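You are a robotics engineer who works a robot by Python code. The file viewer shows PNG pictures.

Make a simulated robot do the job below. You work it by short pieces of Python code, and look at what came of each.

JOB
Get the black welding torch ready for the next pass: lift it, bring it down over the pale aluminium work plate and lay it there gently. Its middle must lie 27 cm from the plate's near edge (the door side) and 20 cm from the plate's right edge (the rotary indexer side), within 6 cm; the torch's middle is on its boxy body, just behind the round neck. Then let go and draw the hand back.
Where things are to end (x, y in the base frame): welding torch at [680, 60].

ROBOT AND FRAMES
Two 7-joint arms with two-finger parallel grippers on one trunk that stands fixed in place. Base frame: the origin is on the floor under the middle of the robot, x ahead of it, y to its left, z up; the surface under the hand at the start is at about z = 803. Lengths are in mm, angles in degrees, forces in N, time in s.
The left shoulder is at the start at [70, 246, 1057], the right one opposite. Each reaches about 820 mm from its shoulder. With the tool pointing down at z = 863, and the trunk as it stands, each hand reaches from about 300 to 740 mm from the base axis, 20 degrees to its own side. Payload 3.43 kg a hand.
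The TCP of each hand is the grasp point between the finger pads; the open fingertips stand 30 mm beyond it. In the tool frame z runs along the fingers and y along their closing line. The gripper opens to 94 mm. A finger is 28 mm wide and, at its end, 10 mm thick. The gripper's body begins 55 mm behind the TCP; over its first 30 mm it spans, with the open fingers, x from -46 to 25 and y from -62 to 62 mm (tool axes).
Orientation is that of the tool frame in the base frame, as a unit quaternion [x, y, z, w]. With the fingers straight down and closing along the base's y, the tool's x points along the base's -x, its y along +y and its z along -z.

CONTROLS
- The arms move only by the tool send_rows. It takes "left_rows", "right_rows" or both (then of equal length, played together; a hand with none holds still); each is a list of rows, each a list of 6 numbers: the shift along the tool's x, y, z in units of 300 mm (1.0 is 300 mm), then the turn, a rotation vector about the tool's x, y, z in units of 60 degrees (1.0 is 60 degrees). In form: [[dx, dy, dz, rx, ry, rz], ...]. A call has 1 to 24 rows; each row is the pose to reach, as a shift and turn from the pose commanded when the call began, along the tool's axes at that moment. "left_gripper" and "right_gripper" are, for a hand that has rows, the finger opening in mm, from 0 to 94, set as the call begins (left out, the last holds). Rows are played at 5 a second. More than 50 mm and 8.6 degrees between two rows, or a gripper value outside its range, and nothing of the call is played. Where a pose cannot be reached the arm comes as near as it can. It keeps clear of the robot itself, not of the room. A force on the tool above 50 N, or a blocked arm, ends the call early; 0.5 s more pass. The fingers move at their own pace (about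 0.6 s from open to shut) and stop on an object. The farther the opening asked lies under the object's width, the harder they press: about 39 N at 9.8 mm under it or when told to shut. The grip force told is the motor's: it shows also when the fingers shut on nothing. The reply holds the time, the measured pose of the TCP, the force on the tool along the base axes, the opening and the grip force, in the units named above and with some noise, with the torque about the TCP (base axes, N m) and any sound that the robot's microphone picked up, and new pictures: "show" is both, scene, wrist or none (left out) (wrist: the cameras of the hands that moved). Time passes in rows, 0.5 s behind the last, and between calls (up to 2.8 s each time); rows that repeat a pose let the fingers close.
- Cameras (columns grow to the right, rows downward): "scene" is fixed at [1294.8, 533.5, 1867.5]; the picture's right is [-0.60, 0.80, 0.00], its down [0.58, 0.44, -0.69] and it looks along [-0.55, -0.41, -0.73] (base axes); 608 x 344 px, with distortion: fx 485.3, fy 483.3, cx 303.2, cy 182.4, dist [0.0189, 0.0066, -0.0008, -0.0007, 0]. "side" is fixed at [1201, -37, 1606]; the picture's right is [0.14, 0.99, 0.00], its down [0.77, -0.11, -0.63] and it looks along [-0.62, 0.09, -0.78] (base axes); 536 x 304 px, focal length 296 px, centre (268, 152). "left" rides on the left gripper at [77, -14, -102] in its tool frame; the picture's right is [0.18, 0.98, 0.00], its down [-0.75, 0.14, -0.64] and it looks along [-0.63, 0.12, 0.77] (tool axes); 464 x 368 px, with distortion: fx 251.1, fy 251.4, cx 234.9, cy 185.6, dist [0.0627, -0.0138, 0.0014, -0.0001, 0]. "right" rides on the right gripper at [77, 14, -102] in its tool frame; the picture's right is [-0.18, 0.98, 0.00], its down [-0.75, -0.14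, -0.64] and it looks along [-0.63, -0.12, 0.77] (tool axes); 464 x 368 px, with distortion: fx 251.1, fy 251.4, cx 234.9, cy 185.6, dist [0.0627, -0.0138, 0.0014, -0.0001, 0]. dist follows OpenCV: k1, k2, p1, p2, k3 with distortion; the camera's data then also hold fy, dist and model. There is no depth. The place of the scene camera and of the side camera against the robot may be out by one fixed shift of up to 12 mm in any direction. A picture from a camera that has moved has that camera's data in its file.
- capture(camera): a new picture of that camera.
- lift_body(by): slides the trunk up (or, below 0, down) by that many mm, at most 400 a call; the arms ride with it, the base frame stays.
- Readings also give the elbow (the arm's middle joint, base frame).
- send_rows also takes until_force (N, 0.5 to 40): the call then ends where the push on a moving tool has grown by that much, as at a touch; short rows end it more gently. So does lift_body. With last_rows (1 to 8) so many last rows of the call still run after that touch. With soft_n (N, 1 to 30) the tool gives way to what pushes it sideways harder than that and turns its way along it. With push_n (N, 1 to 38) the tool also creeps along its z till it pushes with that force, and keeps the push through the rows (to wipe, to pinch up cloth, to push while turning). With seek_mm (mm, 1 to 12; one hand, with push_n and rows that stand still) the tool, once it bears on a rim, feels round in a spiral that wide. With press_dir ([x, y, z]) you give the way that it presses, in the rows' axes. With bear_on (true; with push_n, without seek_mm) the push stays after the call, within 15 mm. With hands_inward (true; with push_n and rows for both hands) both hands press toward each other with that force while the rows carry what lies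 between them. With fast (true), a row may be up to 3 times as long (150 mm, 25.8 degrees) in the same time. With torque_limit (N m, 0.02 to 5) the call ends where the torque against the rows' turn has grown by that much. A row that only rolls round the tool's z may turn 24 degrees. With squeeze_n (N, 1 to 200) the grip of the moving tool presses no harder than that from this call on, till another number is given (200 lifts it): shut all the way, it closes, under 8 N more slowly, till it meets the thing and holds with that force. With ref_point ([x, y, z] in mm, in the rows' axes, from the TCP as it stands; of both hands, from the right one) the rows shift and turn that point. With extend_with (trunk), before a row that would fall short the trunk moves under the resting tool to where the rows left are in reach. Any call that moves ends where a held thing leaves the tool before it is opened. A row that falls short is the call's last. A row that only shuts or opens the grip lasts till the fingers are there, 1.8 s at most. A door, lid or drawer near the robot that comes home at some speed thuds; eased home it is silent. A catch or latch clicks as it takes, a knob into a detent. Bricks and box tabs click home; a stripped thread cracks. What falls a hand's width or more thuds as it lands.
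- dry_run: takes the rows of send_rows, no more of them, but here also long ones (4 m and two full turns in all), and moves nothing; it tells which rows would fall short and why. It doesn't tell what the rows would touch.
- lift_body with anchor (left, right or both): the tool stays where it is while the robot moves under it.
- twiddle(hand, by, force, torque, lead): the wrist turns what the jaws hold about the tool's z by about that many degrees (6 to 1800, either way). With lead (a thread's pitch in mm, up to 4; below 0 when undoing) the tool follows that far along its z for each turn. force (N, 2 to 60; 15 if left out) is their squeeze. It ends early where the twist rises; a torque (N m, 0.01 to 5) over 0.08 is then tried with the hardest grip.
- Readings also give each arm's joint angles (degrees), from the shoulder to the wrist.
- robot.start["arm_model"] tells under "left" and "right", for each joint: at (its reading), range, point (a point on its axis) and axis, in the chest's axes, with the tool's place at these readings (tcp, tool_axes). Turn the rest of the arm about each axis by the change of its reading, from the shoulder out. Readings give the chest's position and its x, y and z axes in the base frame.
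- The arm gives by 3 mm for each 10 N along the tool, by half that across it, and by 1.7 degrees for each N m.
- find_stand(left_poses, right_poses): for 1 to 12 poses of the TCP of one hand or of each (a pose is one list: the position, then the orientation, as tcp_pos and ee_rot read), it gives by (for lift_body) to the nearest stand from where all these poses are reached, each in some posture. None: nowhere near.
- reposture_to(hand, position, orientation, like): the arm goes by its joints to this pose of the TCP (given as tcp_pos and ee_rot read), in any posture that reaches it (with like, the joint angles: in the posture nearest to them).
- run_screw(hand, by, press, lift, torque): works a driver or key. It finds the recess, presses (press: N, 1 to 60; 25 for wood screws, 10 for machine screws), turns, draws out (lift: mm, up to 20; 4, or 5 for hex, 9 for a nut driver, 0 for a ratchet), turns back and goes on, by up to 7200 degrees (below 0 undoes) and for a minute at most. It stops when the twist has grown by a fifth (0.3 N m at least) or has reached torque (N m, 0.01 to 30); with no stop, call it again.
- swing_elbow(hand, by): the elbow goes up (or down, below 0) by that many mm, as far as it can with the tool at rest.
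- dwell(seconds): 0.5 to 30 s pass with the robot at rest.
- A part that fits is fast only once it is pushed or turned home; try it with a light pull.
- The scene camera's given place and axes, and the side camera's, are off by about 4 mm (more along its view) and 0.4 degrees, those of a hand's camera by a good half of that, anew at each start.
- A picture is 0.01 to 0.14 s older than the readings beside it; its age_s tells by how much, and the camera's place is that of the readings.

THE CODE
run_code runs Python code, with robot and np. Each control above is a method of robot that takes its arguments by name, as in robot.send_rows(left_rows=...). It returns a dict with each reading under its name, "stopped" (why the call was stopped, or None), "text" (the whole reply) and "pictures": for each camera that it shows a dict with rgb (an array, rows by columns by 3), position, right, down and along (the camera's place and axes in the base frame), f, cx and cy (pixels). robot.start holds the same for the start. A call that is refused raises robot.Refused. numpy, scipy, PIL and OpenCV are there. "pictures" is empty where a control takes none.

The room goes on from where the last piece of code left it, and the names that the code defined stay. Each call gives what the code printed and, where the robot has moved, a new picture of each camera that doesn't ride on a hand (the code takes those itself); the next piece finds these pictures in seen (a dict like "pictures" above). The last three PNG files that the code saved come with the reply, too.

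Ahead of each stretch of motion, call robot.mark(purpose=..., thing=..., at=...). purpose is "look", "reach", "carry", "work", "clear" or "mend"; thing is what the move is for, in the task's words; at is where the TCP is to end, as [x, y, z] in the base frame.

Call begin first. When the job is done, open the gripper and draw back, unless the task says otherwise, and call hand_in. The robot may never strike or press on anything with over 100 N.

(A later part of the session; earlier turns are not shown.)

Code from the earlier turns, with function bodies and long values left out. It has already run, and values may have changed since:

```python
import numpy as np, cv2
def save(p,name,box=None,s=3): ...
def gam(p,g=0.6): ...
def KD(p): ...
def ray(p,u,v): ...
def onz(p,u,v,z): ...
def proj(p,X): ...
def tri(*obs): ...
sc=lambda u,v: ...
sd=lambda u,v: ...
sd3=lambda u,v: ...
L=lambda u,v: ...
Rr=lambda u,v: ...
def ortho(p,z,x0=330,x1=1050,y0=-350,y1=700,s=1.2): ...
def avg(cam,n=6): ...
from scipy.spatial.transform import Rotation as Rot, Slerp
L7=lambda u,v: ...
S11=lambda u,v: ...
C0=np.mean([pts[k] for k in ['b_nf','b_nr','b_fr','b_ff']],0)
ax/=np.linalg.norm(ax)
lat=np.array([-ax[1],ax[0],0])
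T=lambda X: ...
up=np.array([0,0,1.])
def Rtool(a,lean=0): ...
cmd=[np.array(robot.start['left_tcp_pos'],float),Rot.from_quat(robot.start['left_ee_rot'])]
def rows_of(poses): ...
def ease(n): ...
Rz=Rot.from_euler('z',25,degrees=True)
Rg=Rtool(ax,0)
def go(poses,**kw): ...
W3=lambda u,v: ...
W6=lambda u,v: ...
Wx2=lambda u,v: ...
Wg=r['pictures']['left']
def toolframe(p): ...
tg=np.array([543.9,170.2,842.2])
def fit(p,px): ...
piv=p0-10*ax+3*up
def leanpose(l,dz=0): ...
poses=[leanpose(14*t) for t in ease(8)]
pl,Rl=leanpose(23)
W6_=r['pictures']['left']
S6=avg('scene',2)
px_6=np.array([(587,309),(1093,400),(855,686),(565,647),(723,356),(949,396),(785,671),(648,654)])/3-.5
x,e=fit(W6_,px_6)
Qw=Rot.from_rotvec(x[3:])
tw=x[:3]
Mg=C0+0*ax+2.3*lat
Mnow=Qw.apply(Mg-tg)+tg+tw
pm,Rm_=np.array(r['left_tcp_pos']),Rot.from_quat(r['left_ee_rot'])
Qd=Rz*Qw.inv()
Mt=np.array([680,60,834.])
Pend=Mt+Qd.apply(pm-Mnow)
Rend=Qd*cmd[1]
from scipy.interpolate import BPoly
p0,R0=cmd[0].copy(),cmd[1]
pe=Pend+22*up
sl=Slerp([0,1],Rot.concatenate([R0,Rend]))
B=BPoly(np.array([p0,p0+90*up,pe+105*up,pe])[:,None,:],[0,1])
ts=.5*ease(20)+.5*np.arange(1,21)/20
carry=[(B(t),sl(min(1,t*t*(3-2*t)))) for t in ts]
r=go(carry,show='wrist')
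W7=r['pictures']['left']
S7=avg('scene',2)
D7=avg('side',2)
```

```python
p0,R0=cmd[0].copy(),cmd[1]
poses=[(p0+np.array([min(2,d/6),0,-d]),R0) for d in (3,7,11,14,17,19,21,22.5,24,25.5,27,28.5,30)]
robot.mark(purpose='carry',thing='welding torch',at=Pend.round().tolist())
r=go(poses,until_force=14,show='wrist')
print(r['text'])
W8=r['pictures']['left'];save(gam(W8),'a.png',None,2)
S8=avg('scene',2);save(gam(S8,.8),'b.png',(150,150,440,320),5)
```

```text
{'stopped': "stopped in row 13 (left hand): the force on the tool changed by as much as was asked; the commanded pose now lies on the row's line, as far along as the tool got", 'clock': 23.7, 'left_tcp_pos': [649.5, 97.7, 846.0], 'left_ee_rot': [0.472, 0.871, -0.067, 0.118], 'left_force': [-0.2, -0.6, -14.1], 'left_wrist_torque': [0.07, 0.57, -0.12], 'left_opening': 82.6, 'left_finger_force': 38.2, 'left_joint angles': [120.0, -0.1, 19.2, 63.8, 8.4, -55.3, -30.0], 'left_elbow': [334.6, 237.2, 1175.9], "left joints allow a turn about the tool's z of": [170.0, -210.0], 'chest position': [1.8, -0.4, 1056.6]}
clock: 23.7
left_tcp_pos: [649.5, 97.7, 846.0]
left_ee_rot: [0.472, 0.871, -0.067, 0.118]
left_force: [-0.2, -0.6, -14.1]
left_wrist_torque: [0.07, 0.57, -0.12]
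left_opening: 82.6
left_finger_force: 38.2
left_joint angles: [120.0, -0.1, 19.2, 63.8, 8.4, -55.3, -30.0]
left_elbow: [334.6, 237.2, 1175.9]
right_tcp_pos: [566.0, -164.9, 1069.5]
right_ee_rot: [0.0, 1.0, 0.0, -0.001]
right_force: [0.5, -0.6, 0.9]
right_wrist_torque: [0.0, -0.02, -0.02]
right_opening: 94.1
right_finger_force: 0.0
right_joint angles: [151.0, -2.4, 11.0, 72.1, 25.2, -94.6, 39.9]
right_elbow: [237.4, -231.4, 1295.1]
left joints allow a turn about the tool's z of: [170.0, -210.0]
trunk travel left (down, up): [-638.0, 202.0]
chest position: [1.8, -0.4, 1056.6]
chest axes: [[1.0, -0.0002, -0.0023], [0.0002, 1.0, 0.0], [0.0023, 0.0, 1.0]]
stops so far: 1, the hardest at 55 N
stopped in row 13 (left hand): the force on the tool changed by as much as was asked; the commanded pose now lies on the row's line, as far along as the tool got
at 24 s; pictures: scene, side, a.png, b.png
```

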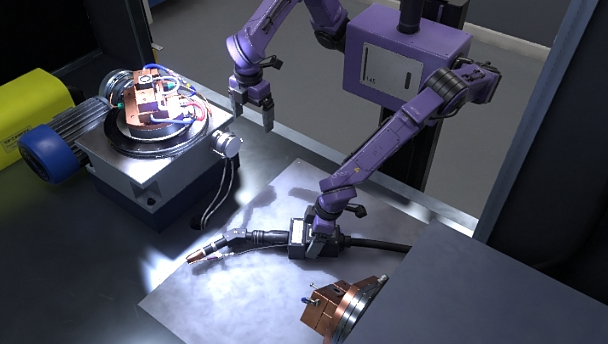

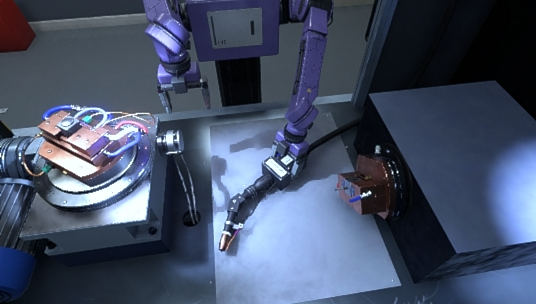

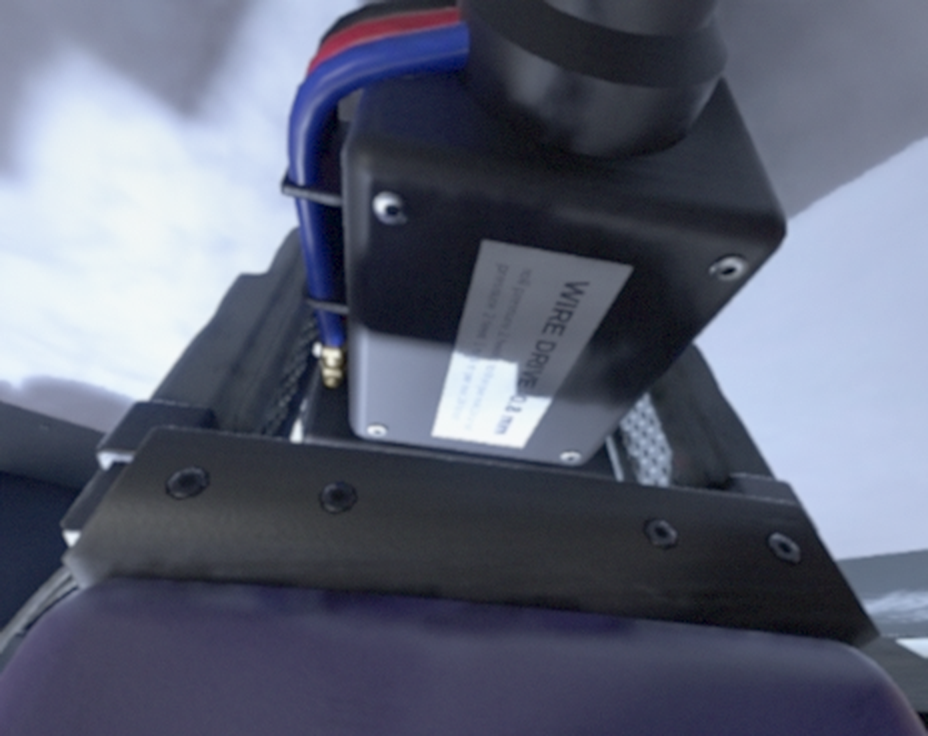

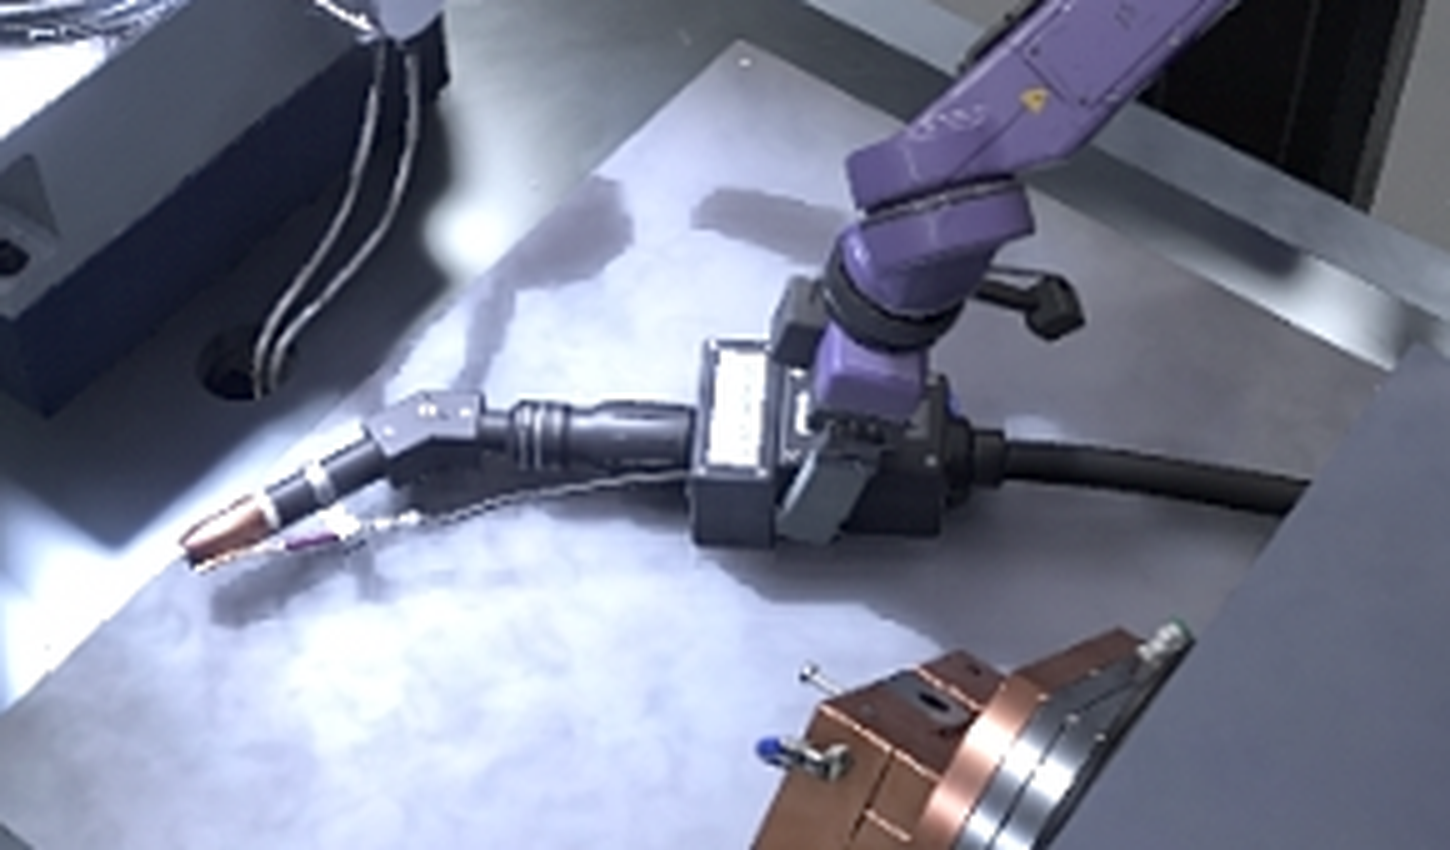

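```python
p0,R0=cmd[0].copy(),cmd[1]
robot.mark(purpose='carry',thing='welding torch',at=(p0-2*up).round().tolist())
r=go([(p0-d*up,R0) for d in (1.5,3,4.3)],show='wrist')
x,e=fit(r['pictures']['left'],px_6)
Qw=Rot.from_rotvec(x[3:]);print('middle',Qw.apply(Mg-tg)+tg+x[:3],'up',Qw.apply(up))
```

```text
{'stopped': None, 'clock': 24.6, 'left_tcp_pos': [650.8, 97.2, 845.4], 'left_ee_rot': [0.473, 0.87, -0.069, 0.119], 'left_force': [-0.8, -0.3, -4.9], 'left_wrist_torque': [0.4, 1.08, -0.15], 'left_opening': 82.6, 'left_finger_force': 38.2, 'left_joint angles': [119.6, 0.0, 19.3, 63.3, 8.4, -55.3, -30.2], 'left_elbow': [335.8, 236.9, 1174.8], "left joints allow a turn about the tool's z of": [170.0, -220.0], 'chest position': [1.1, -0.1, 1057.2]}
middle [680.84814055  60.82201901 833.83508025] up [-0.00564912  0.00617218  0.999965  ]
at 25 s; pictures: scene, side
```

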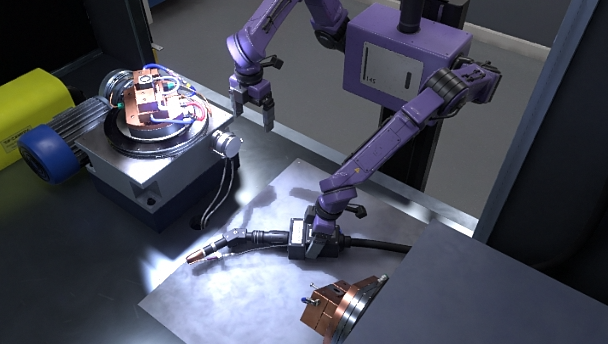

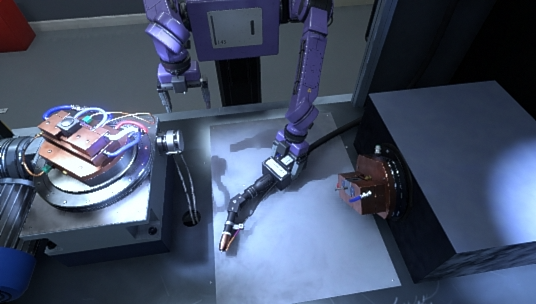

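```python
p0,R0=cmd[0].copy(),cmd[1];zt=R0.apply([0,0,1]);pe=np.array([520,200,1080.])
B=BPoly(np.array([p0,p0-110*zt,p0-210*zt,pe])[:,None,:],[0,1])
back=[(B(t),R0) for t in ease(14)]
print(robot.dry_run(left_rows=rows_of(back))['text'])
robot.mark(purpose='clear',thing='welding torch',at=pe.tolist())
r=go([(p0,R0)],left_gripper=94)
if r['left_opening']>92 and np.linalg.norm(r['left_force'])<8:
    r=go(back,show='wrist')
W9=avg('left',2);save(gam(W9,.8),'a.png',None,3)
S9=avg('scene',3);save(gam(S9,.8),'b.png',(150,150,440,320),5)
D9=avg('side',3);save(gam(D9,.7),'c.png',(180,90,420,290),5)
```

```text
every row is in reach
{'stopped': None, 'clock': 27.3, 'left_tcp_pos': [648.9, 98.6, 846.2], 'left_ee_rot': [0.471, 0.872, -0.067, 0.116], 'left_force': [-0.4, 0.0, 0.2], 'left_mean force': [-0.28, 0.07, -2.12], 'left_wrist_torque': [-0.04, -0.01, 0.01], 'left_opening': 94.2, 'left_finger_force': 0.0, 'left_joint angles': [119.6, -0.2, 19.0, 63.4, 8.4, -55.5, -29.7], 'left_elbow': [335.8, 236.9, 1174.8], "left joints allow a turn about the tool's z of": [170.0, -210.0], 'chest position': [1.3, 0.7, 1057.0]}
{'stopped': None, 'clock': 30.6, 'left_tcp_pos': [523.2, 199.2, 1077.4], 'left_ee_rot': [0.47, 0.872, -0.066, 0.117], 'left_force': [0.0, 0.0, -0.3], 'left_wrist_torque': [-0.01, 0.0, 0.0], 'left_opening': 94.2, 'left_finger_force': 0.0, 'left_joint angles': [163.8, 17.2, 15.3, 93.6, 11.6, -75.7, -23.0], 'left_elbow': [175.0, 325.8, 1317.6], "left joints allow a turn about the tool's z of": [240.0, -210.0], 'chest position': [1.2, 0.8, 1057.0]}
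at 31 s; pictures: scene, side, a.png, b.png, c.png
```

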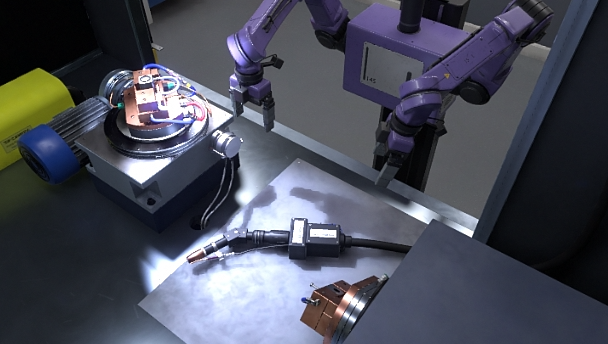

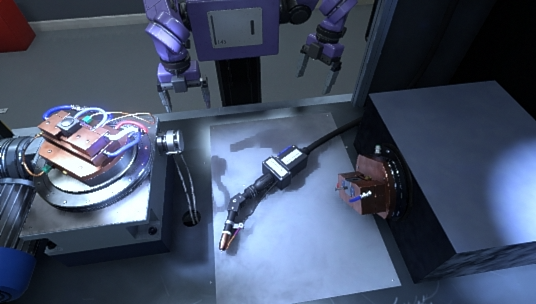

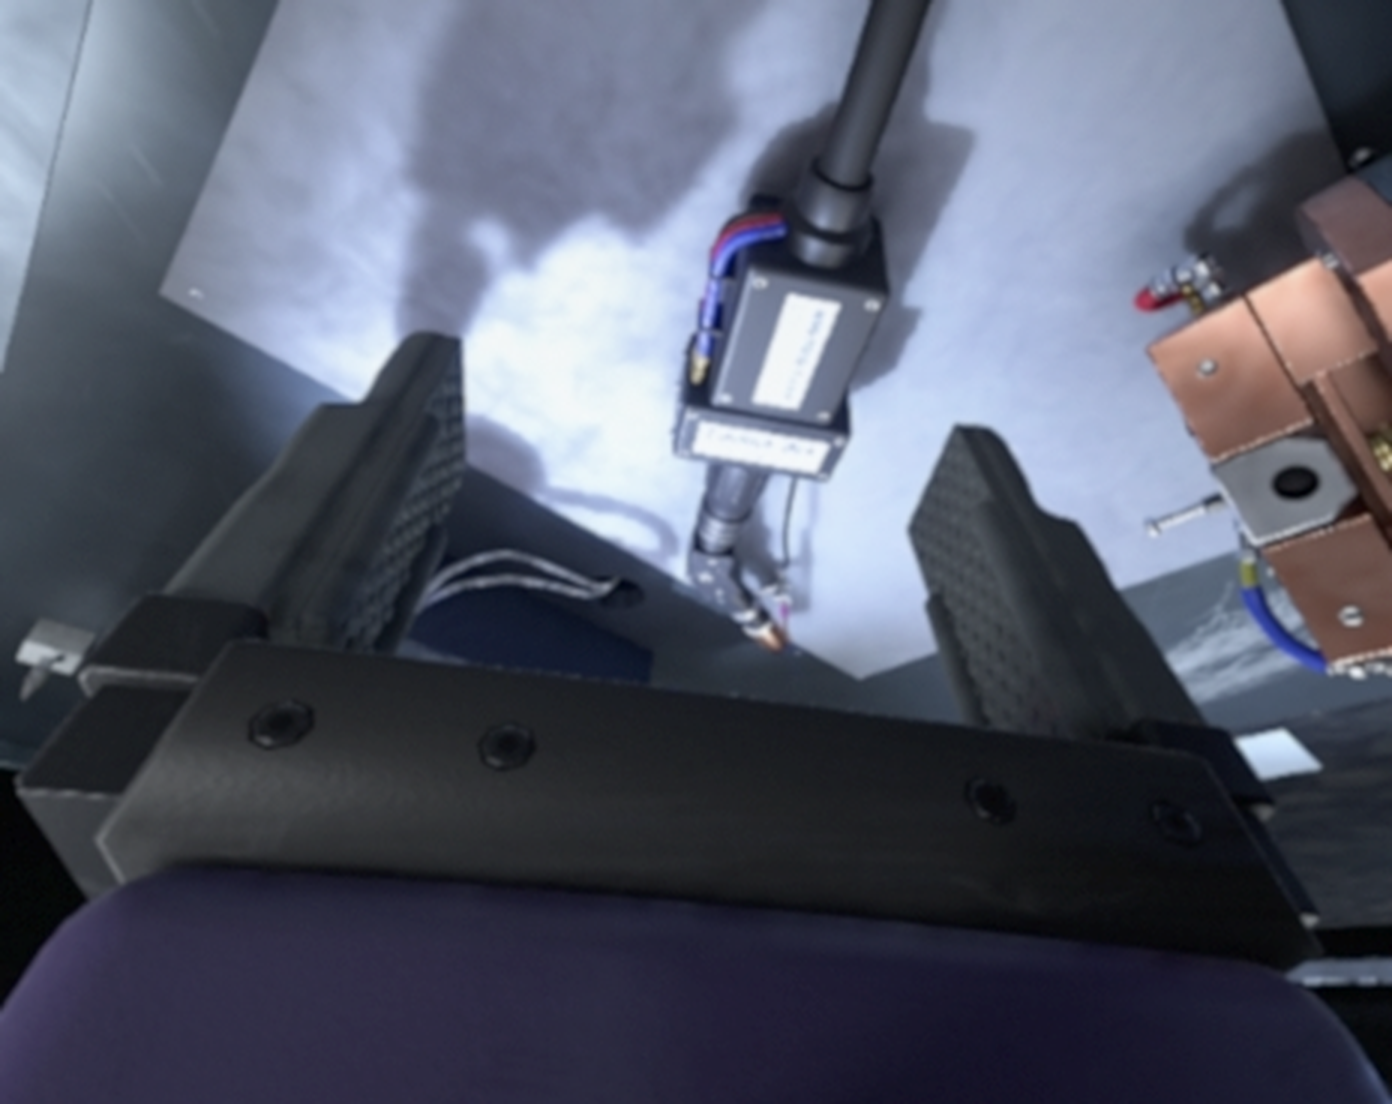

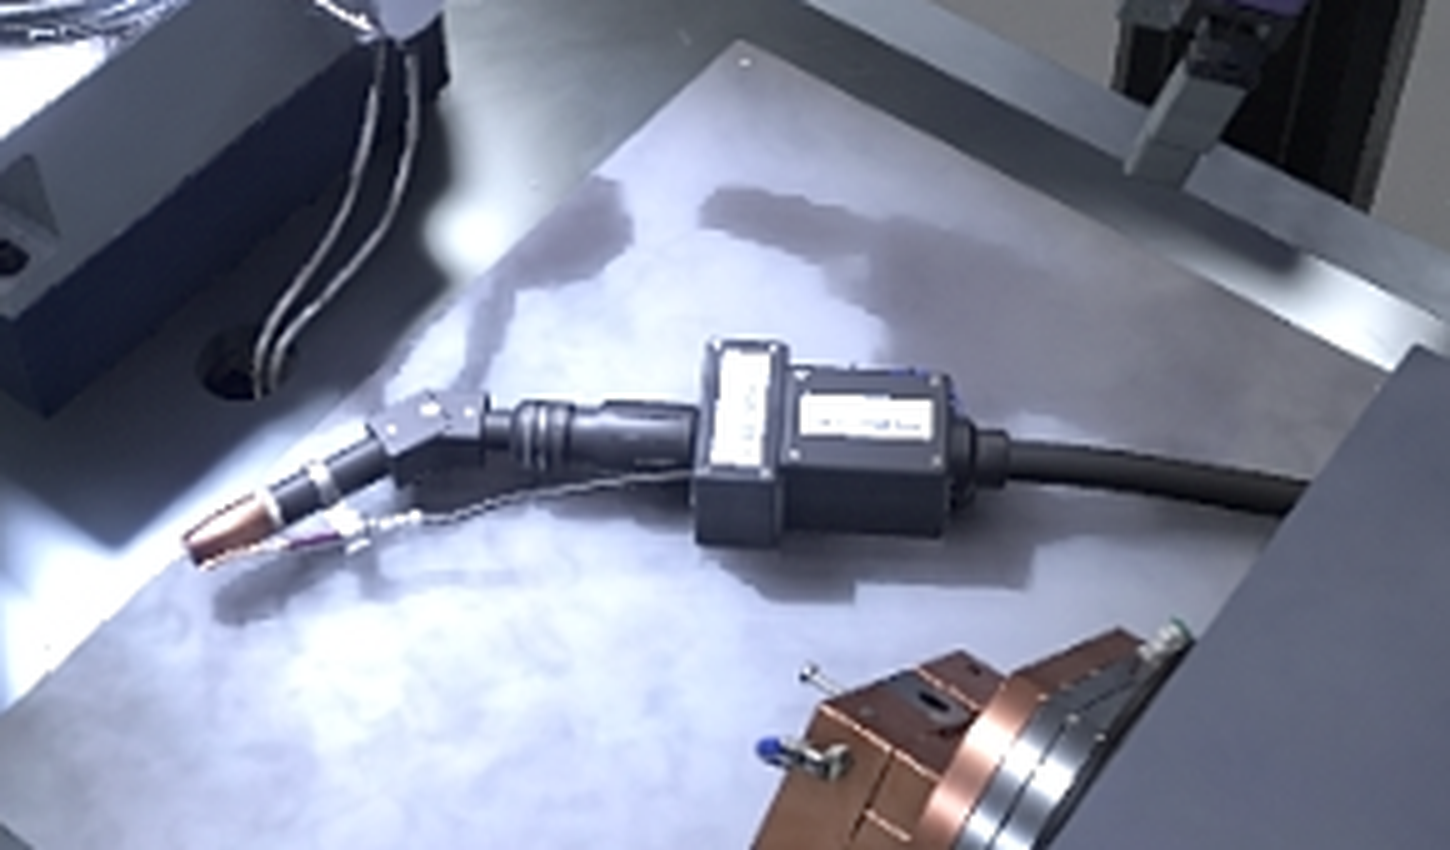

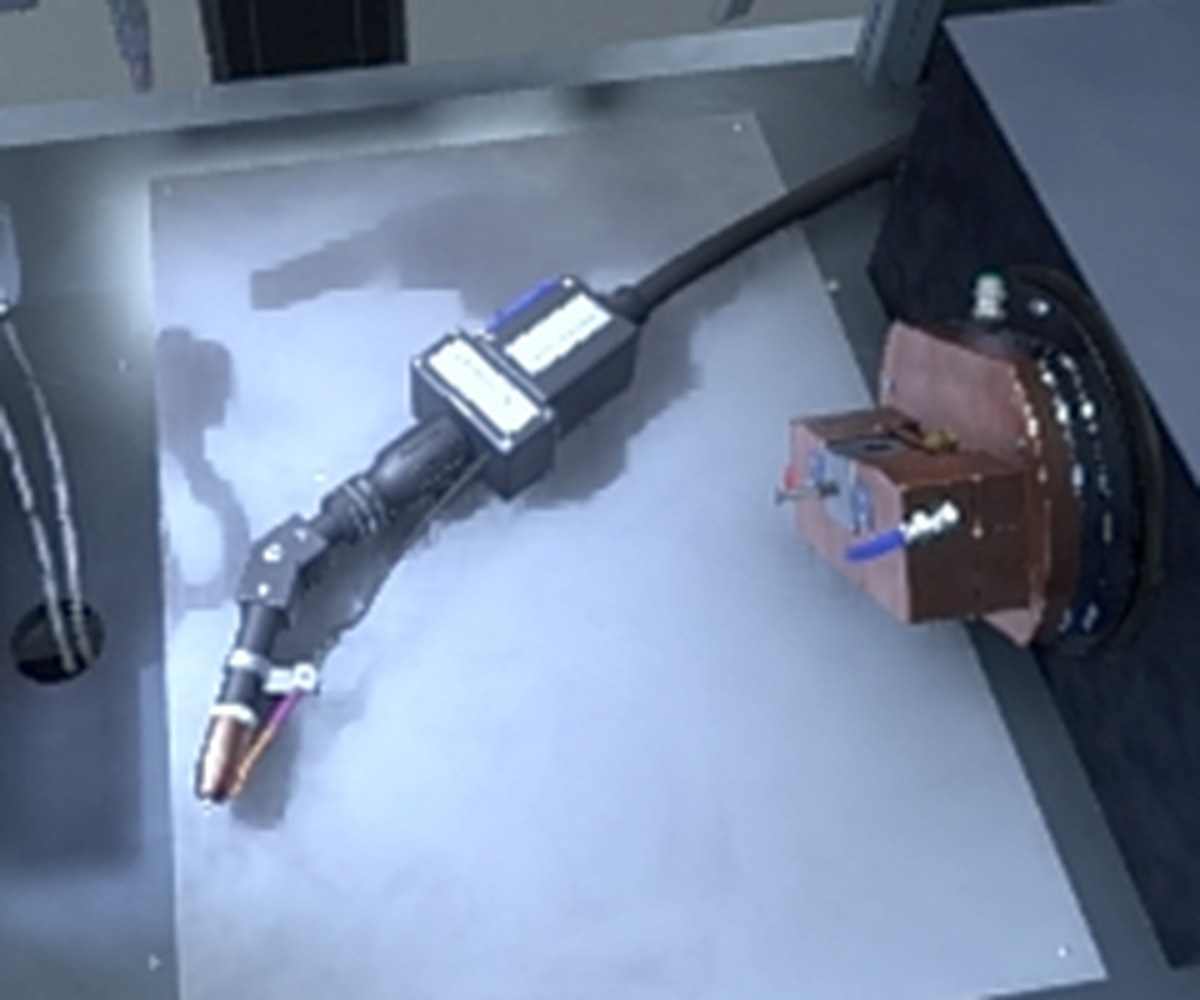

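```python
for n,m,c in [('left',(W9,760/3-.5,446/3-.5),(W9,160/3-.5,291/3-.5)),('scene',(S9,150+740/5-.5,150+409/5-.5),(S9,150+740/5-.5,150+40/5-.5)),('side',(D9,180+484/5-.5,90+387/5-.5),(D9,180+151/5-.5,90+179/5-.5))]:
    M=onz(*m,865);Cn=onz(*c,803);print(n,M.round(),'from near/right edge',(M-Cn)[:2].round())
```

```text
left [677.  66. 865.] from near/right edge [268. 206.]
scene [689.  61. 865.] from near/right edge [271. 207.]
side [672.  66. 865.] from near/right edge [271. 208.]
at 31 s; pictures: none, as the robot has not moved
```

Request:
hand_in()

```text
Handed in.
```

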